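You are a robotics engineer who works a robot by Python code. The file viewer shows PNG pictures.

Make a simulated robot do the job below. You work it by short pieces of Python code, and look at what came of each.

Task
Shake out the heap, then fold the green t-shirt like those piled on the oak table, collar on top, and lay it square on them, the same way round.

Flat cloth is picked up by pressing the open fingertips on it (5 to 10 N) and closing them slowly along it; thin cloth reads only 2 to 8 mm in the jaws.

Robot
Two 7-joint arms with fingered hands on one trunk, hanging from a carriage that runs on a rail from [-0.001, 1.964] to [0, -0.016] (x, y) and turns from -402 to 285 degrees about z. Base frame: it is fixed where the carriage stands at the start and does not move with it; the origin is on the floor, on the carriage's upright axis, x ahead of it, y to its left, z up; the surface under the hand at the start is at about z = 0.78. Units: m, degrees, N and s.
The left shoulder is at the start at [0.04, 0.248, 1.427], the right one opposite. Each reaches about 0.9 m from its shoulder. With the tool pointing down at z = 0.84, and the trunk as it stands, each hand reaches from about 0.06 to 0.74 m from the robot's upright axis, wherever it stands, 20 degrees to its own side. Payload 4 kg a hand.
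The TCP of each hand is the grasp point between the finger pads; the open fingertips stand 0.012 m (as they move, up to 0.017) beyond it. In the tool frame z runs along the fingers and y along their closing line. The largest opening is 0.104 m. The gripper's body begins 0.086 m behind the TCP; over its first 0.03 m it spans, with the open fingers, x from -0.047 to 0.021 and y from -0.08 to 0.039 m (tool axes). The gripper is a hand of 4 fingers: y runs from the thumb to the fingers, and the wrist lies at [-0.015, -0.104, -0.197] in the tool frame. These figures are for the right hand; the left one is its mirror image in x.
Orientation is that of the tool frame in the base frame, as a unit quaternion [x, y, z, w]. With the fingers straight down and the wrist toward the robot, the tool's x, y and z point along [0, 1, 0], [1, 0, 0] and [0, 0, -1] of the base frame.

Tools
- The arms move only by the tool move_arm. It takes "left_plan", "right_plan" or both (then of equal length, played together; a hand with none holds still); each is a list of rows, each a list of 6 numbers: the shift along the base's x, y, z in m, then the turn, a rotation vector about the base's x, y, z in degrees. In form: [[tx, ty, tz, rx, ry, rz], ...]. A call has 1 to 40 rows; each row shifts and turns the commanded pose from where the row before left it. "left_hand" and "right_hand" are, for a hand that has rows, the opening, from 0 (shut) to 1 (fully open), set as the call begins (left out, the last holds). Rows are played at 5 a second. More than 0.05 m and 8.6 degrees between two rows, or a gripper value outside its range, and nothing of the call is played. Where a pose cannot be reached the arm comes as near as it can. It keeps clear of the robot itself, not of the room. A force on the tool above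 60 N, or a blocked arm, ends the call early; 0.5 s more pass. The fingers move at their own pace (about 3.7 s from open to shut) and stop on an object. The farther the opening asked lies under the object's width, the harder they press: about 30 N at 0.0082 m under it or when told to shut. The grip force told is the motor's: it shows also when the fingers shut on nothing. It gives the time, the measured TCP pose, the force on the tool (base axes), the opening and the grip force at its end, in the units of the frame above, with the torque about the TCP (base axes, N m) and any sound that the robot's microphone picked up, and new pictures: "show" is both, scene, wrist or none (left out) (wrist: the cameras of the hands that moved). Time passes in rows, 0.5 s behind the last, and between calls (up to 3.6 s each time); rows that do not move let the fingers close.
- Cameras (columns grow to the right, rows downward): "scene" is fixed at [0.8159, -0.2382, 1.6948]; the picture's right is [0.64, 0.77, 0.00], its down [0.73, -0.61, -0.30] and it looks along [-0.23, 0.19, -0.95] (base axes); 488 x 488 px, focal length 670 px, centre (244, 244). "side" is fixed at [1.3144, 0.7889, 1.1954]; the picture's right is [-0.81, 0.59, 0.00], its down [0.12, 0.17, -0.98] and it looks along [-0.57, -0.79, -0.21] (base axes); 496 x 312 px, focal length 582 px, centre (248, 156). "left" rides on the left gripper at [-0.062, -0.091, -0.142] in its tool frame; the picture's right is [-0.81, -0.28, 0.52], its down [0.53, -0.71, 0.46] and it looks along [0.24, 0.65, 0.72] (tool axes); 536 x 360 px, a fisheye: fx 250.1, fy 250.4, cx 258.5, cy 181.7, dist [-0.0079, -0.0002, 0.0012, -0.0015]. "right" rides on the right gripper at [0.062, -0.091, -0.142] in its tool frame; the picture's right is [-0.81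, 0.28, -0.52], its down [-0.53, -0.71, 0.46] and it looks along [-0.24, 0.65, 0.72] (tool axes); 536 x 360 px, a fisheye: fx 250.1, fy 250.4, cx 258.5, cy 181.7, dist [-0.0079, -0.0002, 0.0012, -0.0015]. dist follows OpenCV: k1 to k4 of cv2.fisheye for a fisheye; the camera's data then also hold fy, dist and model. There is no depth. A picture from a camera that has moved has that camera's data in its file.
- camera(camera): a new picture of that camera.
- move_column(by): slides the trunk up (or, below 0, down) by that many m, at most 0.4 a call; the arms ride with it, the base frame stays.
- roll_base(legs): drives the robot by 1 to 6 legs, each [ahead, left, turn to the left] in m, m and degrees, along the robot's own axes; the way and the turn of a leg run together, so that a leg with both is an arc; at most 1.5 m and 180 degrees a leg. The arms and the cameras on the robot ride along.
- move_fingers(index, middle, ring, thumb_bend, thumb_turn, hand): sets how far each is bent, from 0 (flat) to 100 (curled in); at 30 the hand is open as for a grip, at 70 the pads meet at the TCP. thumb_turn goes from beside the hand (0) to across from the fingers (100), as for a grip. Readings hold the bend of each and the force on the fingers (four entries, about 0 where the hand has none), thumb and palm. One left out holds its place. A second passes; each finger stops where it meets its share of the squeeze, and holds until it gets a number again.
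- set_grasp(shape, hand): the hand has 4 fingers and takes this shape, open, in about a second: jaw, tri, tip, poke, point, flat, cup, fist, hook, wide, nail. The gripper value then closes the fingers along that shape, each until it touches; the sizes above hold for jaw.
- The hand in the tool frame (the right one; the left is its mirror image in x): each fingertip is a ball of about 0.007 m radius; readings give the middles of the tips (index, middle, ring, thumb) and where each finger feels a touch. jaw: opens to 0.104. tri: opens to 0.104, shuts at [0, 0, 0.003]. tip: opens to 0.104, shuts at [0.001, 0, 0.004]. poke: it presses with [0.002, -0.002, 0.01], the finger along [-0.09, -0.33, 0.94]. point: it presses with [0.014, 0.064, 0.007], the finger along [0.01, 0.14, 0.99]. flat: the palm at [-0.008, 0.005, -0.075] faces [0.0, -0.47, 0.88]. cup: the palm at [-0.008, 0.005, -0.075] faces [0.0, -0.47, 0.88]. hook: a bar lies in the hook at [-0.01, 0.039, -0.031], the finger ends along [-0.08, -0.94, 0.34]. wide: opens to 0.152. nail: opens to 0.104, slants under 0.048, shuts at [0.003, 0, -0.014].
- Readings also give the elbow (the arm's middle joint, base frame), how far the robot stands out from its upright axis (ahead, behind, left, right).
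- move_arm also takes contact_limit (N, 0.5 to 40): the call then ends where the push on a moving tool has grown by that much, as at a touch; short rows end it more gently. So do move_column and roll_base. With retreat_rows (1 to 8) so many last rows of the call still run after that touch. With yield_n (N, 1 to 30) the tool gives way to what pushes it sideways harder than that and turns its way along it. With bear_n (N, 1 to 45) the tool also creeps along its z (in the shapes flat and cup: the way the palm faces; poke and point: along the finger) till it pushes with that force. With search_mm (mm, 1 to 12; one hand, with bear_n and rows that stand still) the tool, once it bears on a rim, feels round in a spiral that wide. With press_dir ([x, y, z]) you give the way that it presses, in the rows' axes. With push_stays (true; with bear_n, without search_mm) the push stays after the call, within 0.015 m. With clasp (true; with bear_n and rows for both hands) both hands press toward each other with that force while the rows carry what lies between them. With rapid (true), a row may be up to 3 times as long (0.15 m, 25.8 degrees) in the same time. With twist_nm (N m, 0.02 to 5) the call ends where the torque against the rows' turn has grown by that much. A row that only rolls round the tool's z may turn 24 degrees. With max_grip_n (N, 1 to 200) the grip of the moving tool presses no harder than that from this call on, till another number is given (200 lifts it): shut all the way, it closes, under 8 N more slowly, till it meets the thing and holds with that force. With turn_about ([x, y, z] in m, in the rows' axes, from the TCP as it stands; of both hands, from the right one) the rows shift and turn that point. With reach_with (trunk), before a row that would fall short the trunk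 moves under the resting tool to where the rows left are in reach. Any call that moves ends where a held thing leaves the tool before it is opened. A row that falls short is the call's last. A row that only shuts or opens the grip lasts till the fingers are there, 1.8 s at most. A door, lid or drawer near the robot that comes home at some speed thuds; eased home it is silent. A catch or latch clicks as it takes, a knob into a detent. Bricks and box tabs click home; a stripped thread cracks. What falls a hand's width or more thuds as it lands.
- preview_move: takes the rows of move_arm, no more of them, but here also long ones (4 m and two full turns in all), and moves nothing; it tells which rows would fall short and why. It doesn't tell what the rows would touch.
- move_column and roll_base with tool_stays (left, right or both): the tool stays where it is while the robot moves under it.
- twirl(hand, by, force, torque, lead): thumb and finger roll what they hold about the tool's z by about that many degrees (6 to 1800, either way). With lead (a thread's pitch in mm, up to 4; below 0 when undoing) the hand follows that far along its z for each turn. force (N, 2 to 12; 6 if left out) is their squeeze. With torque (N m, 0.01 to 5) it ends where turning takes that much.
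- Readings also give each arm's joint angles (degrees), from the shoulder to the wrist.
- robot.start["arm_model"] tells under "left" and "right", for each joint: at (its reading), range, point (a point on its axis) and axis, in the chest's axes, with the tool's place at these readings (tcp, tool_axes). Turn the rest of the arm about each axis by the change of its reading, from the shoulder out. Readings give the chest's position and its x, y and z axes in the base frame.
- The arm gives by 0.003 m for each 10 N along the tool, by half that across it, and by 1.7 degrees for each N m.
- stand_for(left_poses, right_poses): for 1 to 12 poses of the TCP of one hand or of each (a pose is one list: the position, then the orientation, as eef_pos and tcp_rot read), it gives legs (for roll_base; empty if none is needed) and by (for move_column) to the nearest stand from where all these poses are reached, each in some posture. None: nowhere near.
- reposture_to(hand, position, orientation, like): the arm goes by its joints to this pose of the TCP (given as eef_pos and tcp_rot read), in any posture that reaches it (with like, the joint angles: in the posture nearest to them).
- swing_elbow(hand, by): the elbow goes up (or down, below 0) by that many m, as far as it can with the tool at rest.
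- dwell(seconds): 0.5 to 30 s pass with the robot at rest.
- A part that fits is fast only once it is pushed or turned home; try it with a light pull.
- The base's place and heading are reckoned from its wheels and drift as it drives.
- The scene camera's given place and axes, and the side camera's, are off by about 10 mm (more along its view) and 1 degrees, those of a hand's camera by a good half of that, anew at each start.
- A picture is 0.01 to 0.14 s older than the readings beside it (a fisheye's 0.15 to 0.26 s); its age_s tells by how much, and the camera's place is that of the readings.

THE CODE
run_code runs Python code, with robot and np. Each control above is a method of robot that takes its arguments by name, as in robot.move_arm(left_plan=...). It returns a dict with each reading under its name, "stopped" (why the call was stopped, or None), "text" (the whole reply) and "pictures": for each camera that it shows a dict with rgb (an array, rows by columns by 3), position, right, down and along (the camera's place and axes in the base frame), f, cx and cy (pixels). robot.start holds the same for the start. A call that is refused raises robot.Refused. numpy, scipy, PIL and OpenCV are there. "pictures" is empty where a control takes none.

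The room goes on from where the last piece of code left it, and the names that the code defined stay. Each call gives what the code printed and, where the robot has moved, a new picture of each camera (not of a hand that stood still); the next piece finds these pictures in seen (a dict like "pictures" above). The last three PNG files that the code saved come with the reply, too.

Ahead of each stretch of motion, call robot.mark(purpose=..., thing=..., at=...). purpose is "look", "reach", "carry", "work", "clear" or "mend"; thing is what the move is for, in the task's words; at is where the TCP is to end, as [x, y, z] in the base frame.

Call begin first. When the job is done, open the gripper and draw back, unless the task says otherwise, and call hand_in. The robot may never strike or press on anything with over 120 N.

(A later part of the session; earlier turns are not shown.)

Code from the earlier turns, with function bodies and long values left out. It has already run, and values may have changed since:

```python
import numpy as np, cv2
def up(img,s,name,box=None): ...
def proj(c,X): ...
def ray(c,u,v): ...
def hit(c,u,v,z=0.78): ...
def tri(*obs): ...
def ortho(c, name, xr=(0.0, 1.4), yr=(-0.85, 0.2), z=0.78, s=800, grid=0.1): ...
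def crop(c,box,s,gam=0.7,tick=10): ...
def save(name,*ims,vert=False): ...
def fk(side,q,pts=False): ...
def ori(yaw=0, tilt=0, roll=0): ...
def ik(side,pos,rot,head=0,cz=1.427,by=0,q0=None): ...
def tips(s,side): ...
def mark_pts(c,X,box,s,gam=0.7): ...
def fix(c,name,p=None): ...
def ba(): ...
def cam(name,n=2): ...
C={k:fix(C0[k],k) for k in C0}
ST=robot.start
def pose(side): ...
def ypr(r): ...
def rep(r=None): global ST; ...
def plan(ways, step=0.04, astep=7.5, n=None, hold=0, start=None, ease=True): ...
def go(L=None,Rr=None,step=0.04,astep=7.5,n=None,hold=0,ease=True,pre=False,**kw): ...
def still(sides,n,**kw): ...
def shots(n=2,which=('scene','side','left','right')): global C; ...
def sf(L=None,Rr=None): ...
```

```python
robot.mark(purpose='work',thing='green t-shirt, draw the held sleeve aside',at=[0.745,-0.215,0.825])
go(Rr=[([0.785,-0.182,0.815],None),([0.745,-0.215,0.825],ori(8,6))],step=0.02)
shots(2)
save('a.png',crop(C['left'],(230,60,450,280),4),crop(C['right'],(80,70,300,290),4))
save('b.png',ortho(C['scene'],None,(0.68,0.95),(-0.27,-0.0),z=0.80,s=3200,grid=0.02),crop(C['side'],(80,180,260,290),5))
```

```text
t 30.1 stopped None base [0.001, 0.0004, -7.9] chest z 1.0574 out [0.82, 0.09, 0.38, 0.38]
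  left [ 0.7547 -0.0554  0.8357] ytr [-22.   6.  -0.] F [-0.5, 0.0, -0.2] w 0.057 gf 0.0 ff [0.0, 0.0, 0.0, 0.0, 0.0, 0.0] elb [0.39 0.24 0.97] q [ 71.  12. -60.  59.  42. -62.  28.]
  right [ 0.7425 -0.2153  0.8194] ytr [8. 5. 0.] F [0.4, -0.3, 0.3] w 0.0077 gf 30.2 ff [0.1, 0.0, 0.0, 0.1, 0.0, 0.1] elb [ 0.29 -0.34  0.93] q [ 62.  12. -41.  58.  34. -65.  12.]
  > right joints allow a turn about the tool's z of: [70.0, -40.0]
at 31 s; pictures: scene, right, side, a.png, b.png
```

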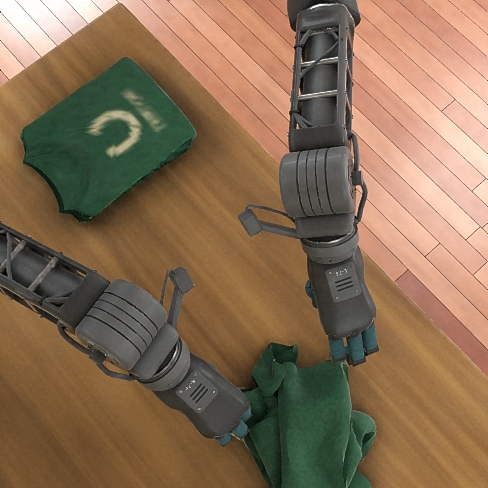

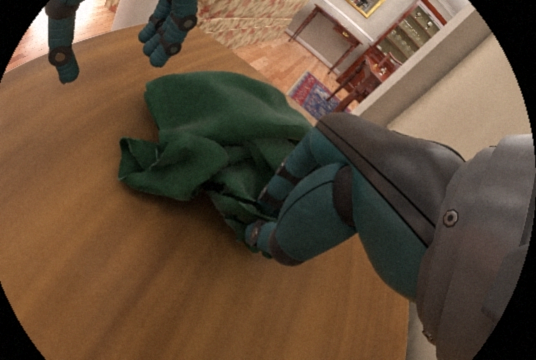

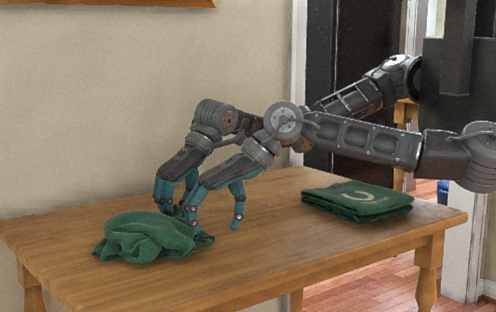

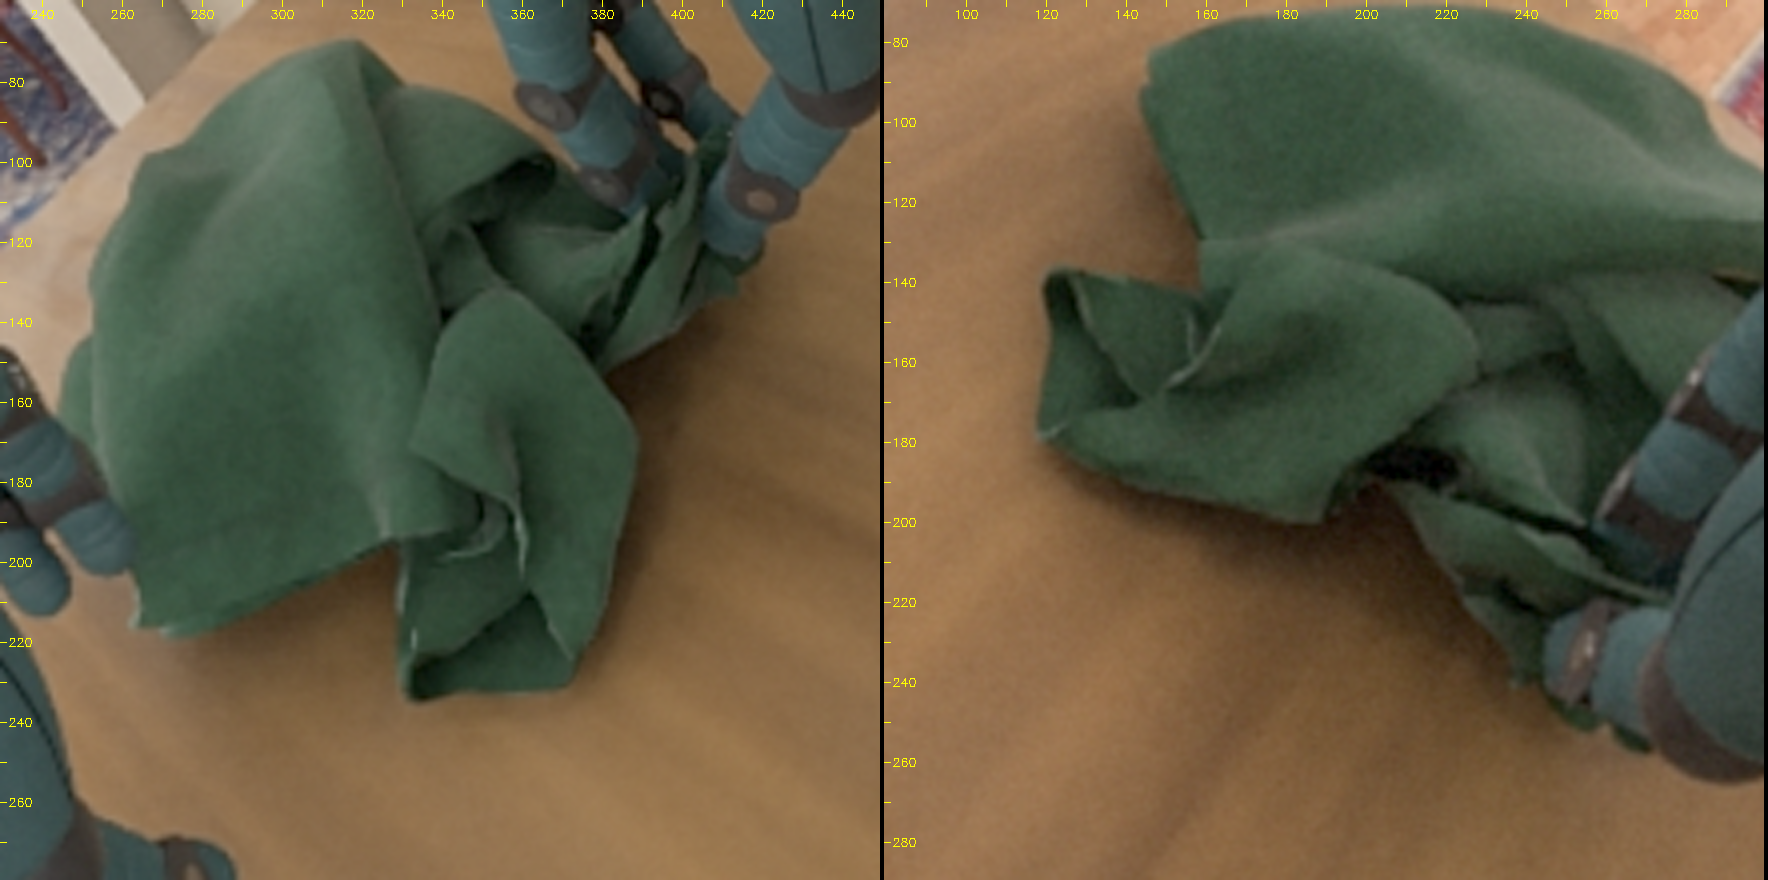

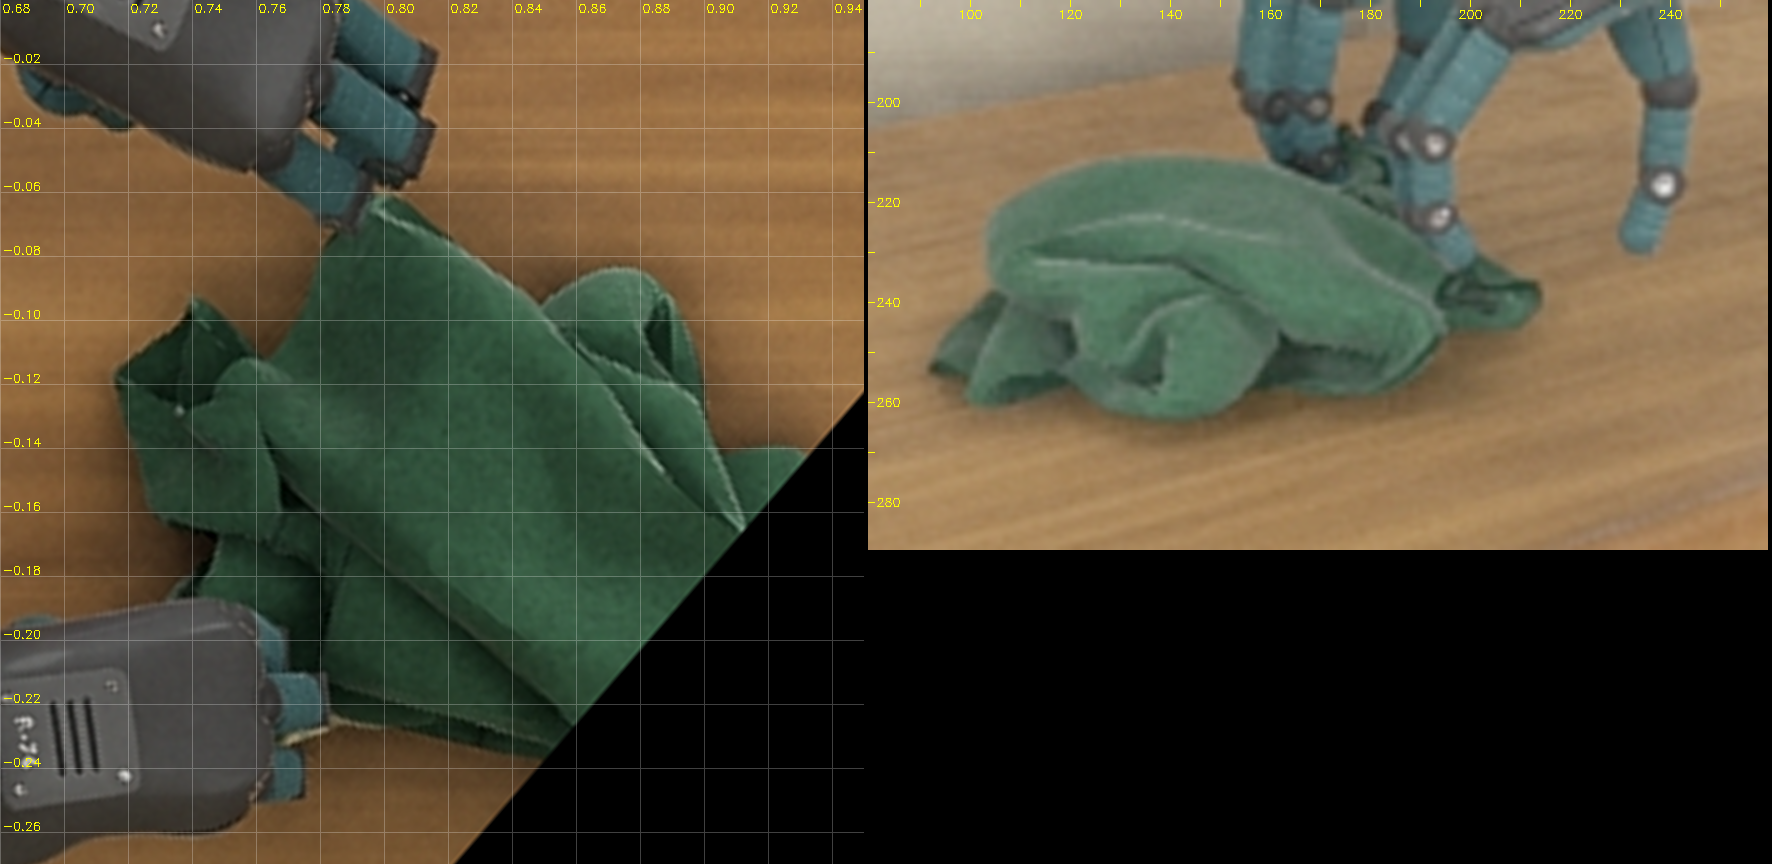

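```python
robot.mark(purpose='work',thing='green t-shirt, lift the heap to shake it out',at=[0.7425,-0.215,0.99])
rep(robot.move_column(by=0.17))
shots(2)
save('a.png',crop(C['left'],(250,40,480,300),3.5),crop(C['right'],(80,100,340,360),3.5))
save('b.png',crop(C['scene'],(180,310,400,488),4),crop(C['side'],(80,90,240,280),4.5))
```

```text
t 33.6 stopped None base [0.001, 0.0004, -8.0] chest z 1.2275 out [0.82, 0.09, 0.38, 0.38]
  left [ 0.7541 -0.0549  1.0044] ytr [-22.   6.  -0.] F [0.0, 0.3, -0.3] w 0.057 gf 0.0 ff [0.0, 0.1, 0.1, 0.1, 0.1, 0.1] elb [0.39 0.24 1.14] q [ 71.  12. -60.  59.  42. -62.  28.]
  right [ 0.7424 -0.2158  0.9881] ytr [8. 5. 0.] F [0.1, -0.4, -0.5] w 0.0077 gf 29.7 ff [0.0, 0.1, 0.1, 0.1, 0.0, 0.0] elb [ 0.29 -0.34  1.1 ] q [ 63.  12. -42.  58.  35. -64.  12.]
at 34 s; pictures: scene, right, left, side, a.png, b.png
```

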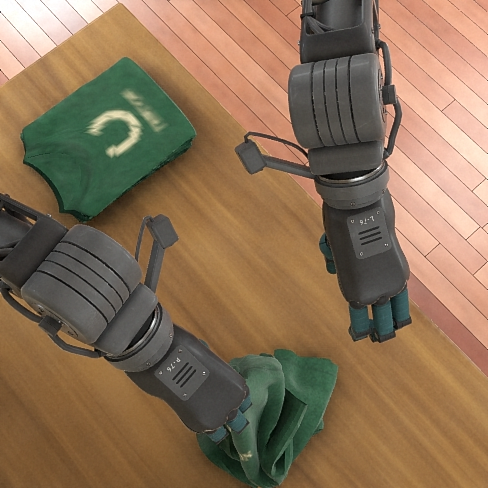

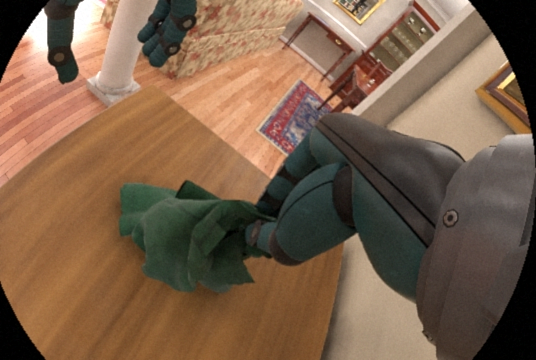

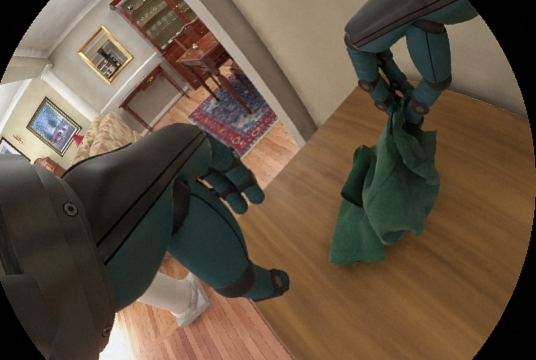

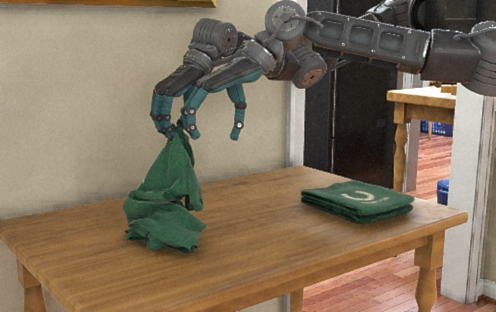

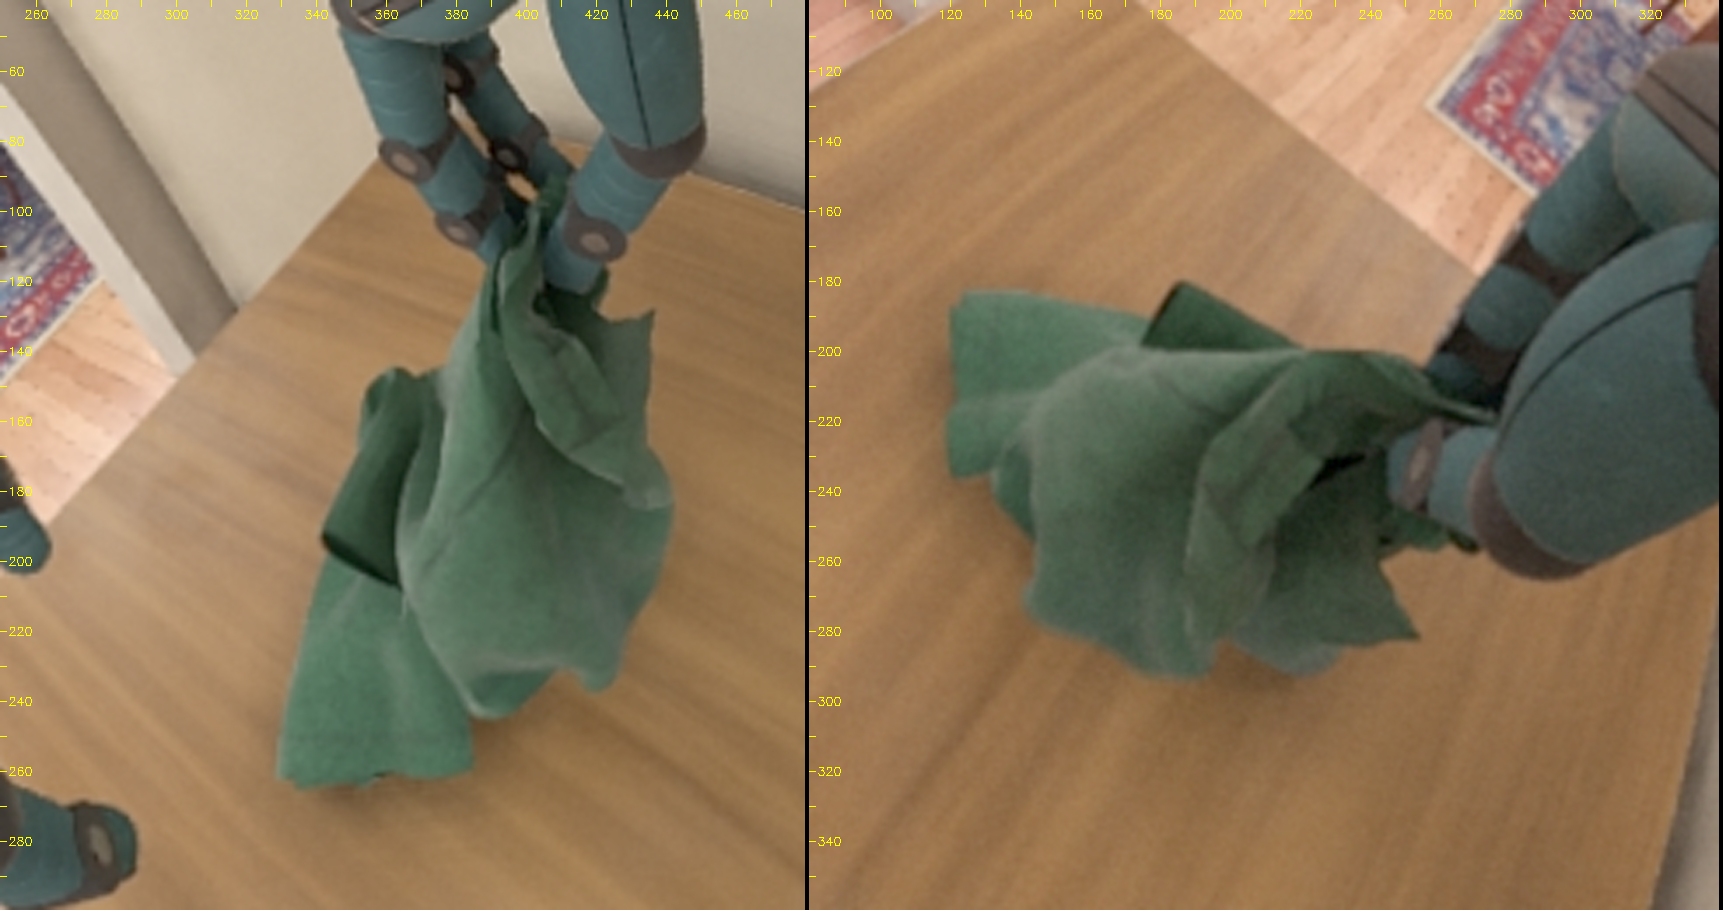

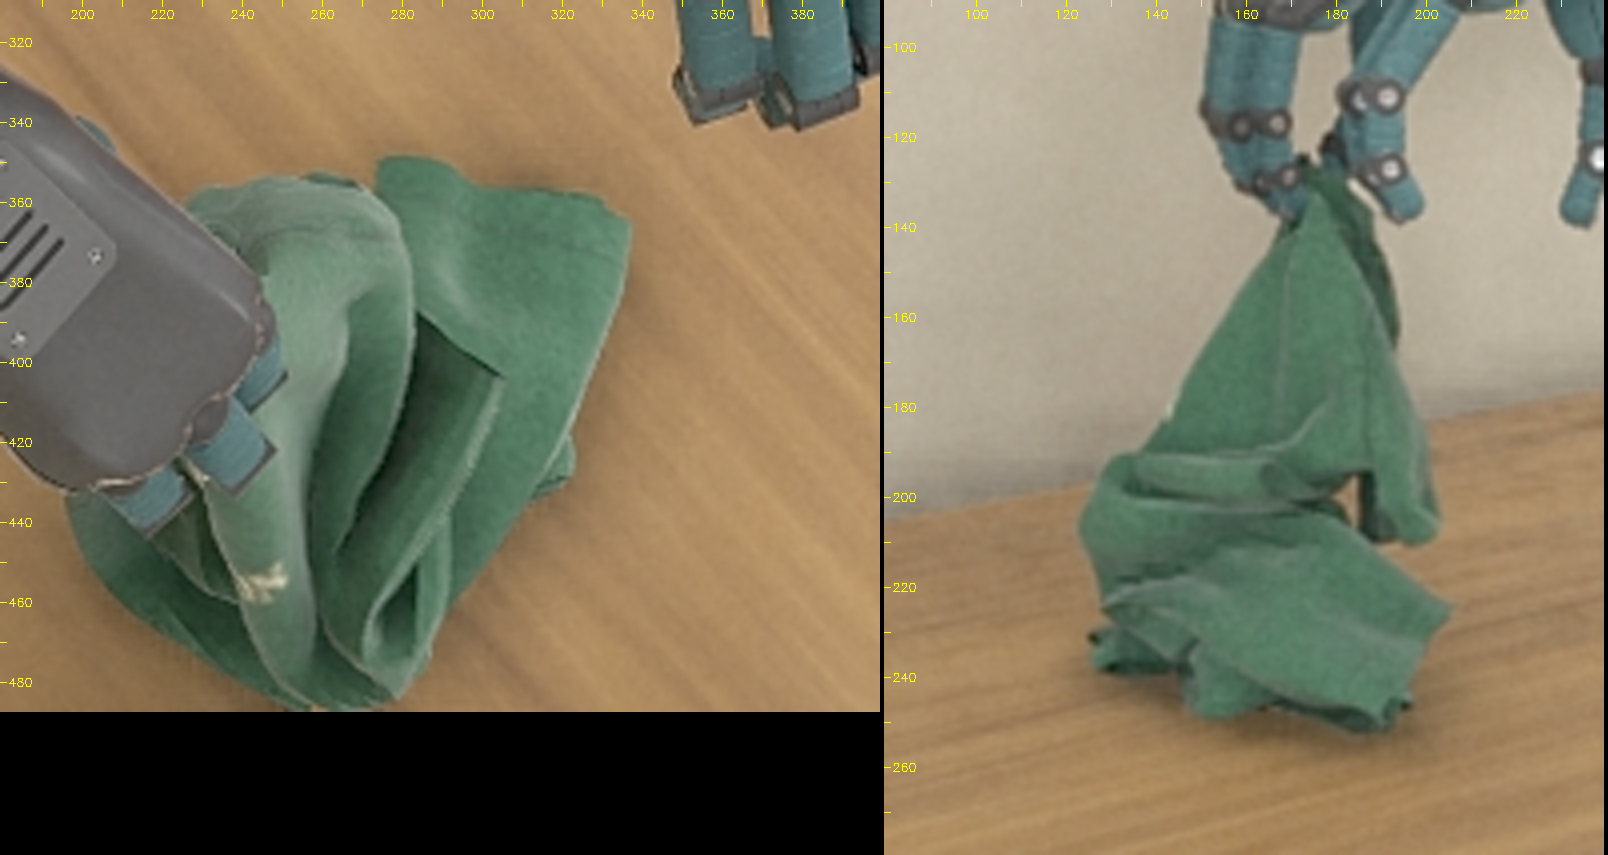

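```python
robot.mark(purpose='work',thing='green t-shirt, lift the heap to shake it out',at=[0.68,-0.24,1.29])
go(Rr=[([0.68,-0.24,1.29],ori(8,15))],pre=True)
go(Rr=[([0.68,-0.24,1.29],ori(8,15))],step=0.035,hold=3)
shots(2)
save('a.png',crop(C['left'],(250,0,536,300),3.2),crop(C['right'],(120,140,340,360),3.5))
save('b.png',crop(C['side'],(100,0,300,260),4))
```

```text
every row is in reach
right fingertips at the last pose, as now bent (base frame): [[0.692, -0.236, 1.292], [0.693, -0.249, 1.29], [0.69, -0.265, 1.293], [0.676, -0.24, 1.289]]
t 37.0 stopped None base [0.001, 0.0004, -8.0] chest z 1.2279 out [0.82, 0.09, 0.38, 0.41]
  left [ 0.7544 -0.0549  1.0057] ytr [-22.   6.  -0.] F [-0.4, 0.4, 0.3] w 0.057 gf 0.1 ff [0.0, 0.2, 0.1, 0.0, 0.1, 0.0] elb [0.39 0.24 1.14] q [ 71.  12. -60.  59.  42. -62.  28.]
  right [ 0.6798 -0.24    1.2914] ytr [ 8. 15. -0.] F [0.1, -0.3, -0.9] w 0.0074 gf 30.4 ff [0.0, 0.1, 0.0, 0.0, 0.1, 0.1] elb [ 0.3  -0.38  1.21] q [ 81.  18. -33.  75.  41. -88.  15.]
  > right joints allow a turn about the tool's z of: [100.0, -70.0]
at 38 s; pictures: scene, right, side, a.png, b.png
```

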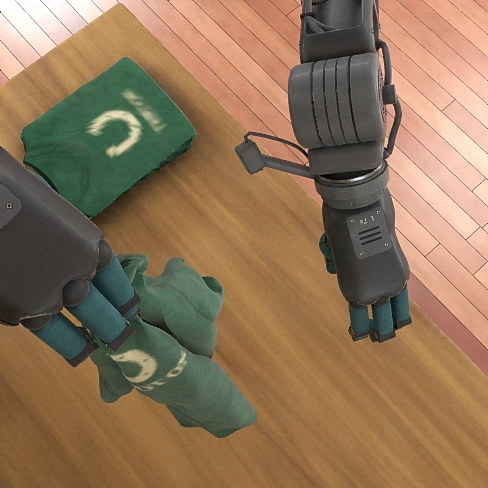

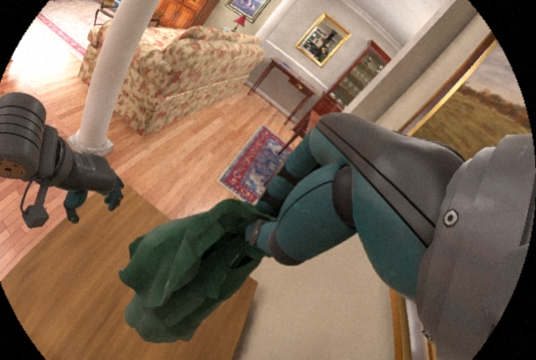

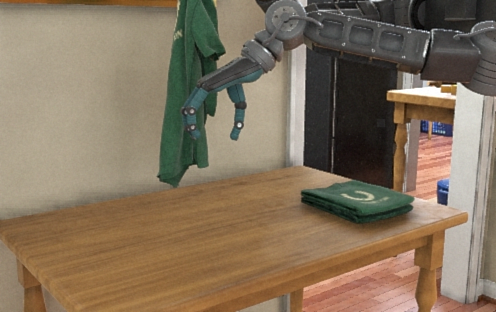

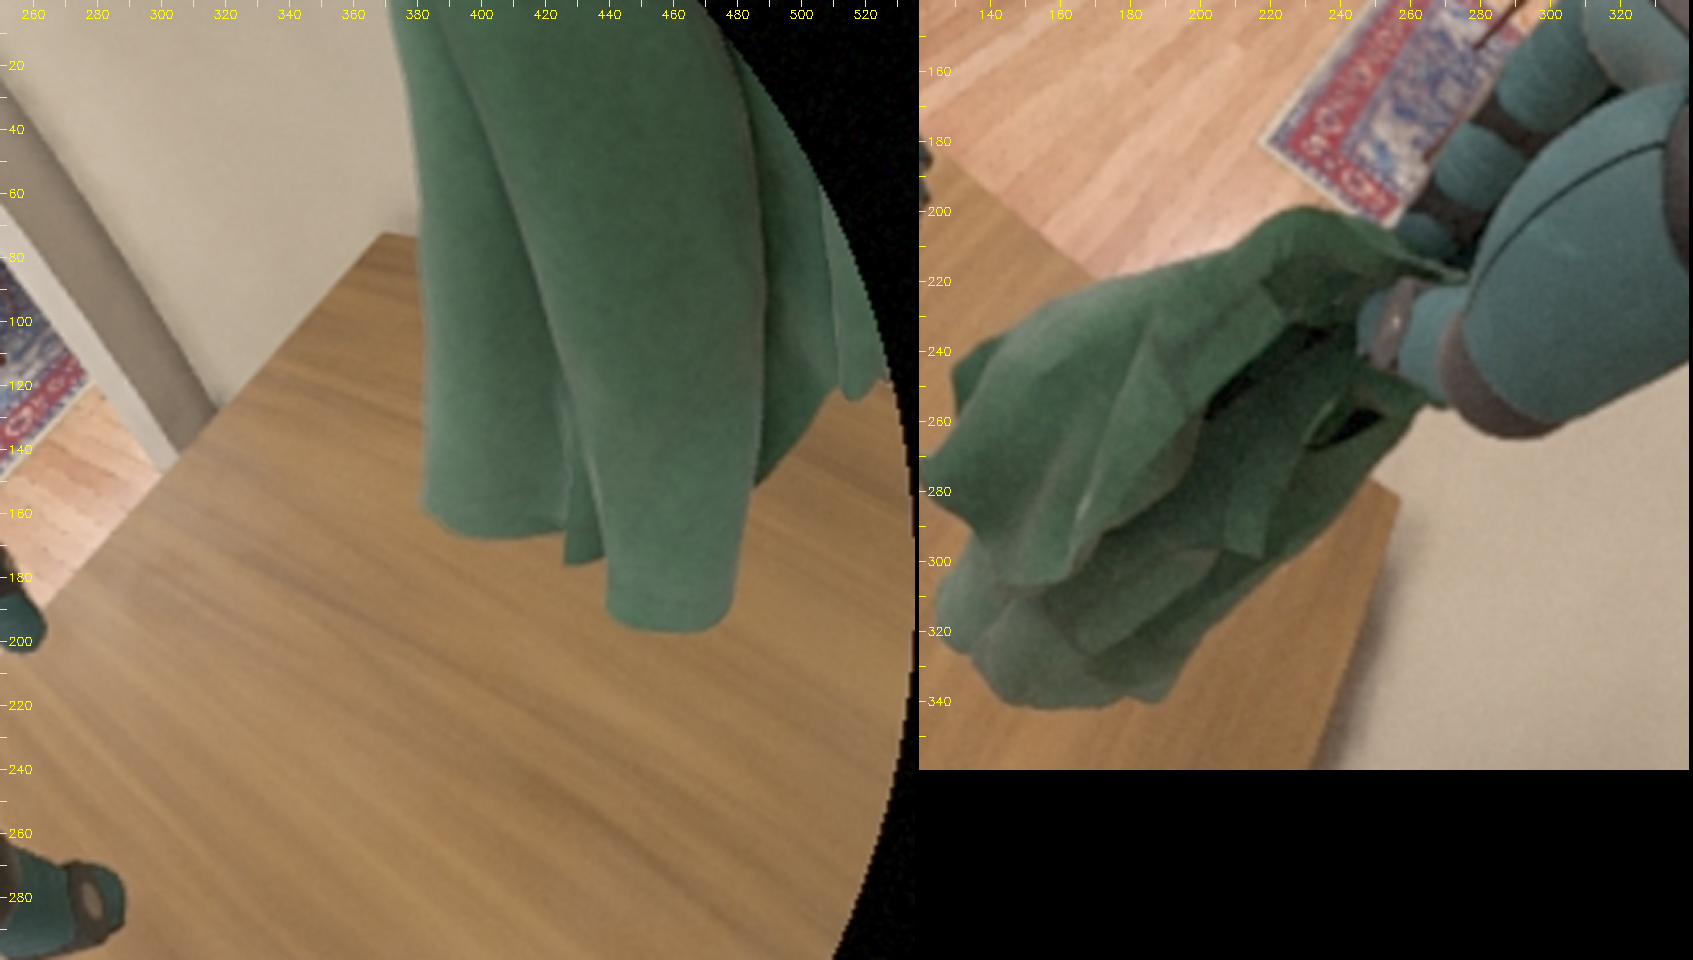

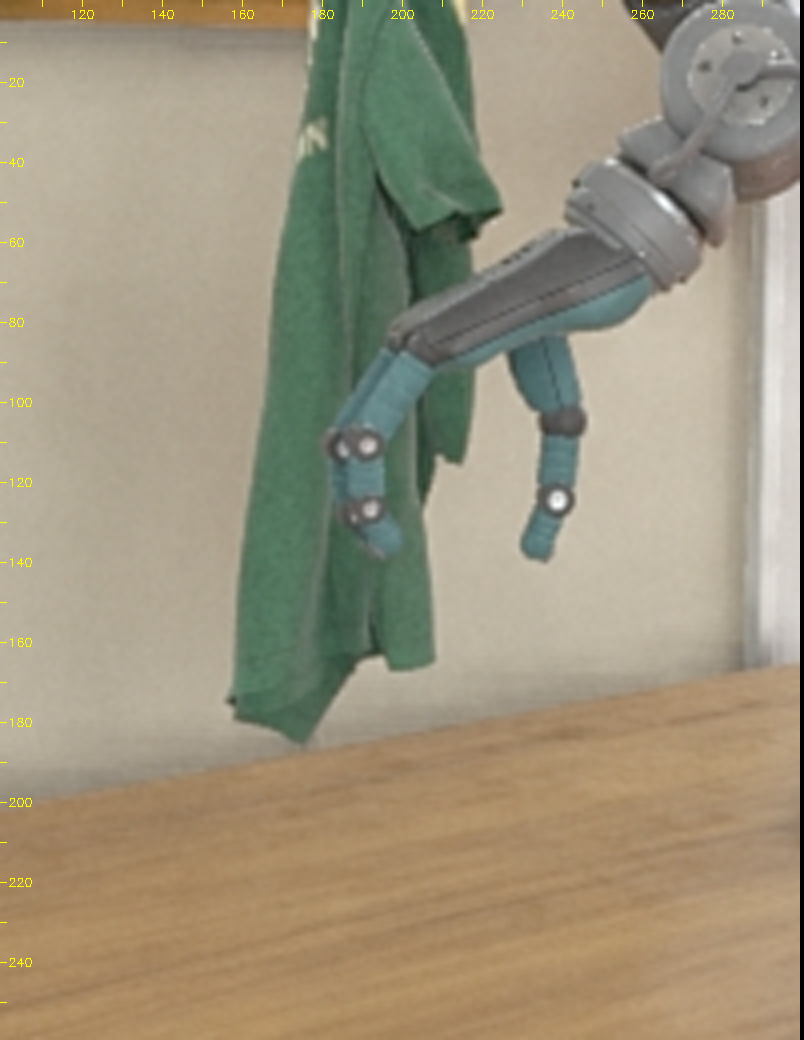

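```python
robot.mark(purpose='reach',thing='green t-shirt, other shoulder',at=[0.60,-0.09,1.17])
go(L=[([0.66,-0.06,1.09],ori(-32,20)),([0.60,-0.09,1.17],ori(-42,32))],Rr=[([0.68,-0.24,1.25],None),([0.68,-0.24,1.21],None)],step=0.03,hold=3)
shots(3)
save('a.png',crop(C['left'],(230,0,480,330),3.4),crop(C['right'],(110,170,320,360),4))
save('b.png',crop(C['side'],(140,0,260,230),5),crop(C['scene'],(60,260,280,450),4.5))
```

```text
t 40.1 stopped None base [0.001, 0.0004, -7.9] chest z 1.2267 out [0.75, 0.09, 0.47, 0.43]
  left [ 0.6003 -0.0899  1.1698] ytr [-42.  32.   0.] F [-0.5, -0.1, -0.3] w 0.057 gf 0.1 ff [0.1, 0.0, 0.0, 0.0, 0.0, 0.0] elb [0.36 0.35 1.12] q [ 65.  31. -53. 110.  38. -59.  35.]
  right [ 0.6802 -0.2397  1.2097] ytr [ 8. 15. -0.] F [0.1, -0.2, -0.5] w 0.0074 gf 29.6 ff [0.0, 0.1, 0.0, 0.1, 0.0, 0.0] elb [ 0.29 -0.39  1.15] q [ 70.  21. -34.  83.  39. -83.  17.]
  > left joints allow a turn about the tool's z of: [190.0, -80.0] | right joints allow a turn about the tool's z of: [80.0, -80.0]
at 40 s; pictures: scene, right, left, side, a.png, b.png
```

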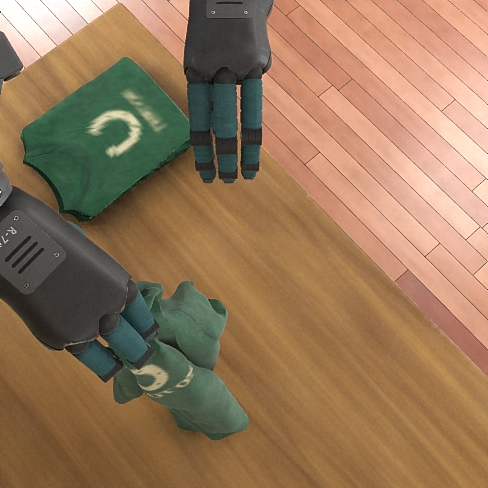

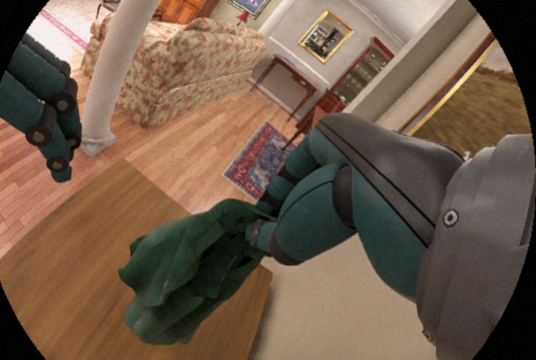

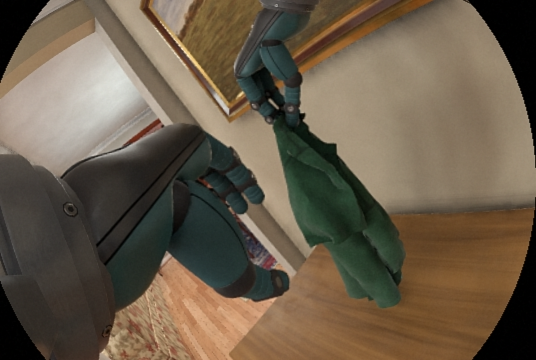

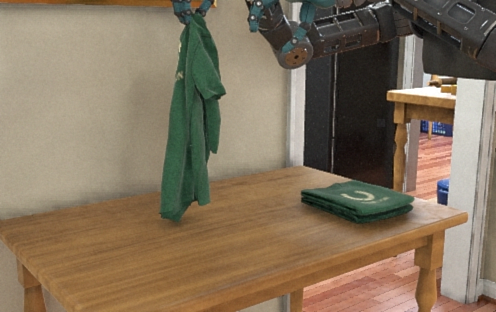

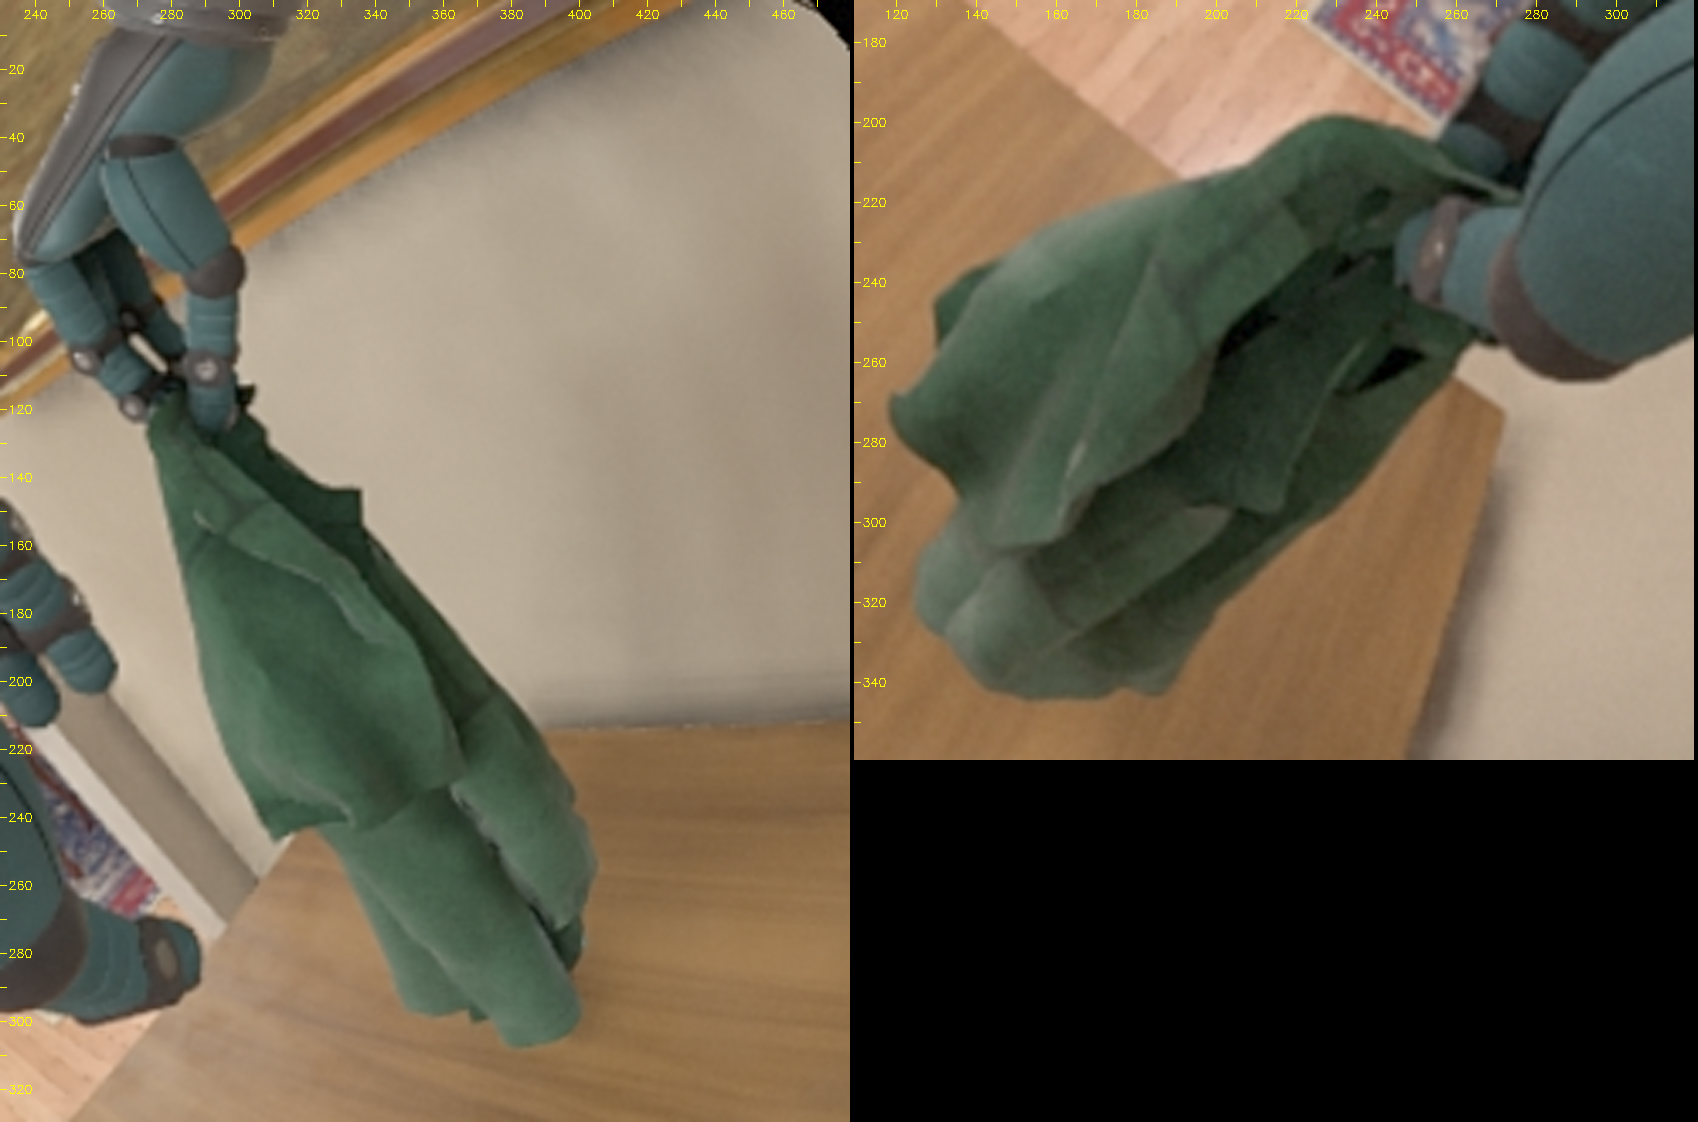

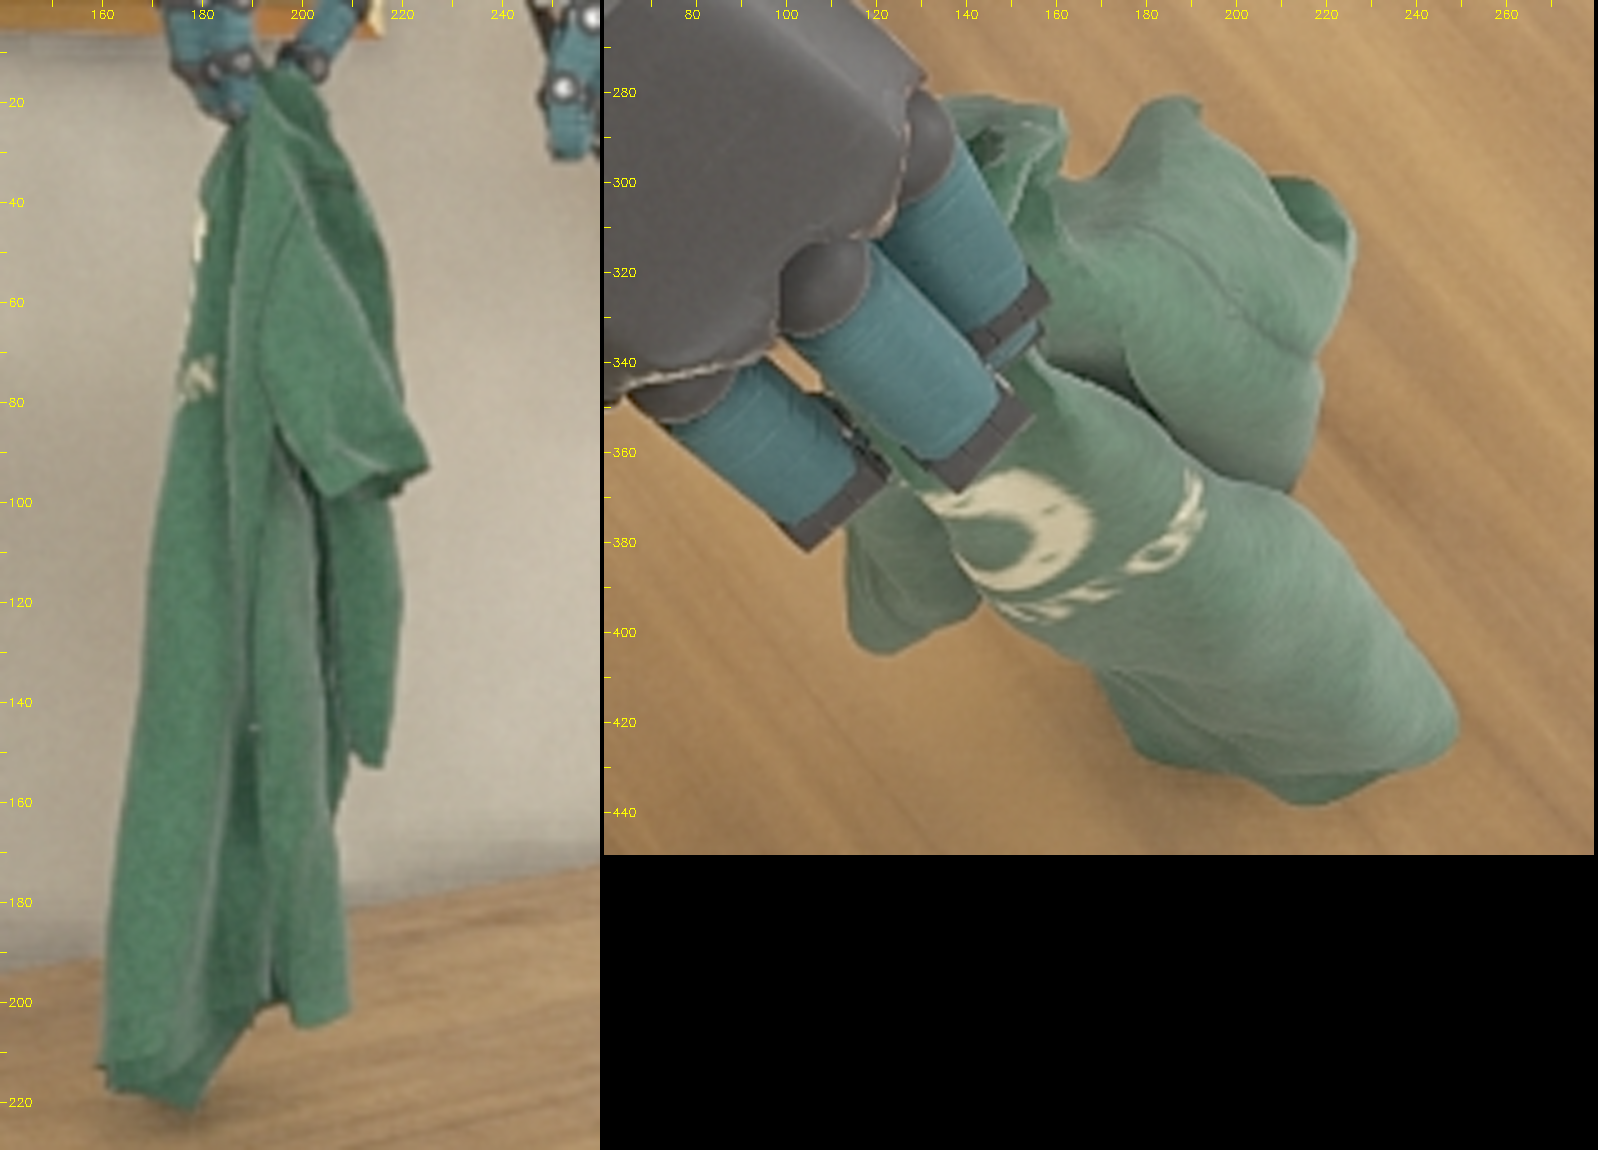

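```python
S,D,Lc,Rc=C['scene'],C['side'],C['left'],C['right']
pts={'A':[(Lc,298,150),(Rc,190,240),(D,200,40)],'B':[(Lc,335,144),(Rc,215,297)],'Cj':[(Lc,373,204),(Rc,158,326)],'sleevetip1':[(Lc,310,246),(Rc,118,270)],'sleevetip1b':[(Lc,335,244),(D,225,93)],
'farsleeve_end':[(Lc,395,271),(D,215,153)],'bottom':[(Lc,368,300),(D,178,221)]}
for k,v in pts.items(): print(k,*tri(*v))
def level(c,center,size=0.3,px=900,gam=0.6,up=(0,0,1),gain=1.0):
    # upright pinhole view of camera c toward center
    a=np.array(center)-c['position']; dist=np.linalg.norm(a); a/=dist; r=np.cross(a,up); r/=np.linalg.norm(r); d=np.cross(a,r)
    f=px/size*dist; u,v=np.meshgrid(np.arange(px)-px/2,np.arange(px)-px/2)
    uv=proj(c,c['position']+a+u[...,None]/f*r+v[...,None]/f*d).astype(np.float32)
    im=cv2.remap(c['rgb'],uv[...,0],uv[...,1],cv2.INTER_CUBIC)
    im=(np.clip(im/255.*gain,0,1)**gam*255).astype(np.uint8)
    o={'position':c['position'],'right':r,'down':d,'along':a,'f':f,'cx':px/2,'cy':px/2,'rgb':im}
    t=im.copy()
    for q in range(0,px,50):
        cv2.line(t,(q,0),(q,8),(255,255,0),1); cv2.line(t,(0,q),(8,q),(255,255,0),1)
        if q%100==0: cv2.putText(t,str(q),(q-12,22),0,0.45,(255,255,0),1); cv2.putText(t,str(q),(10,q+5),0,0.45,(255,255,0),1)
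    o['t']=t; return o
C=shots(8)
V={k:level(C[k],[0.66,-0.24,1.09],0.3,800,gain=1.8 if k!='side' else 1.3,gam=0.8) for k in ['left','right','side']}
save('a.png',V['left']['t'],V['right']['t']); save('b.png',V['side']['t'])
```

```text
A [ 0.6741 -0.2152  1.1652] [array([-1.9,  4.2]), array([10.1,  1.7]), array([ 3.1, -0.1])]
B [ 0.6472 -0.2521  1.1481] [array([-1.3,  0.4]), array([0.2, 2.1])]
Cj [ 0.6253 -0.2363  1.0619] [array([-0.8,  0.3]), array([0.1, 0.9])]
sleevetip1 [ 0.6576 -0.1598  1.0713] [array([10.4, -2.8]), array([ -1.9, -12.1])]
sleevetip1b [ 0.65   -0.1715  1.0598] [array([-0.7, -1.3]), array([0.5, 0.7])]
farsleeve_end [ 0.6362 -0.2299  0.9252] [array([-0.5, -1.1]), array([0.7, 0.5])]
bottom [ 0.7374 -0.2225  0.7961] [array([0.2, 0.5]), array([-0.5, -0.4])]
at 40 s; pictures: a.png, b.png
```

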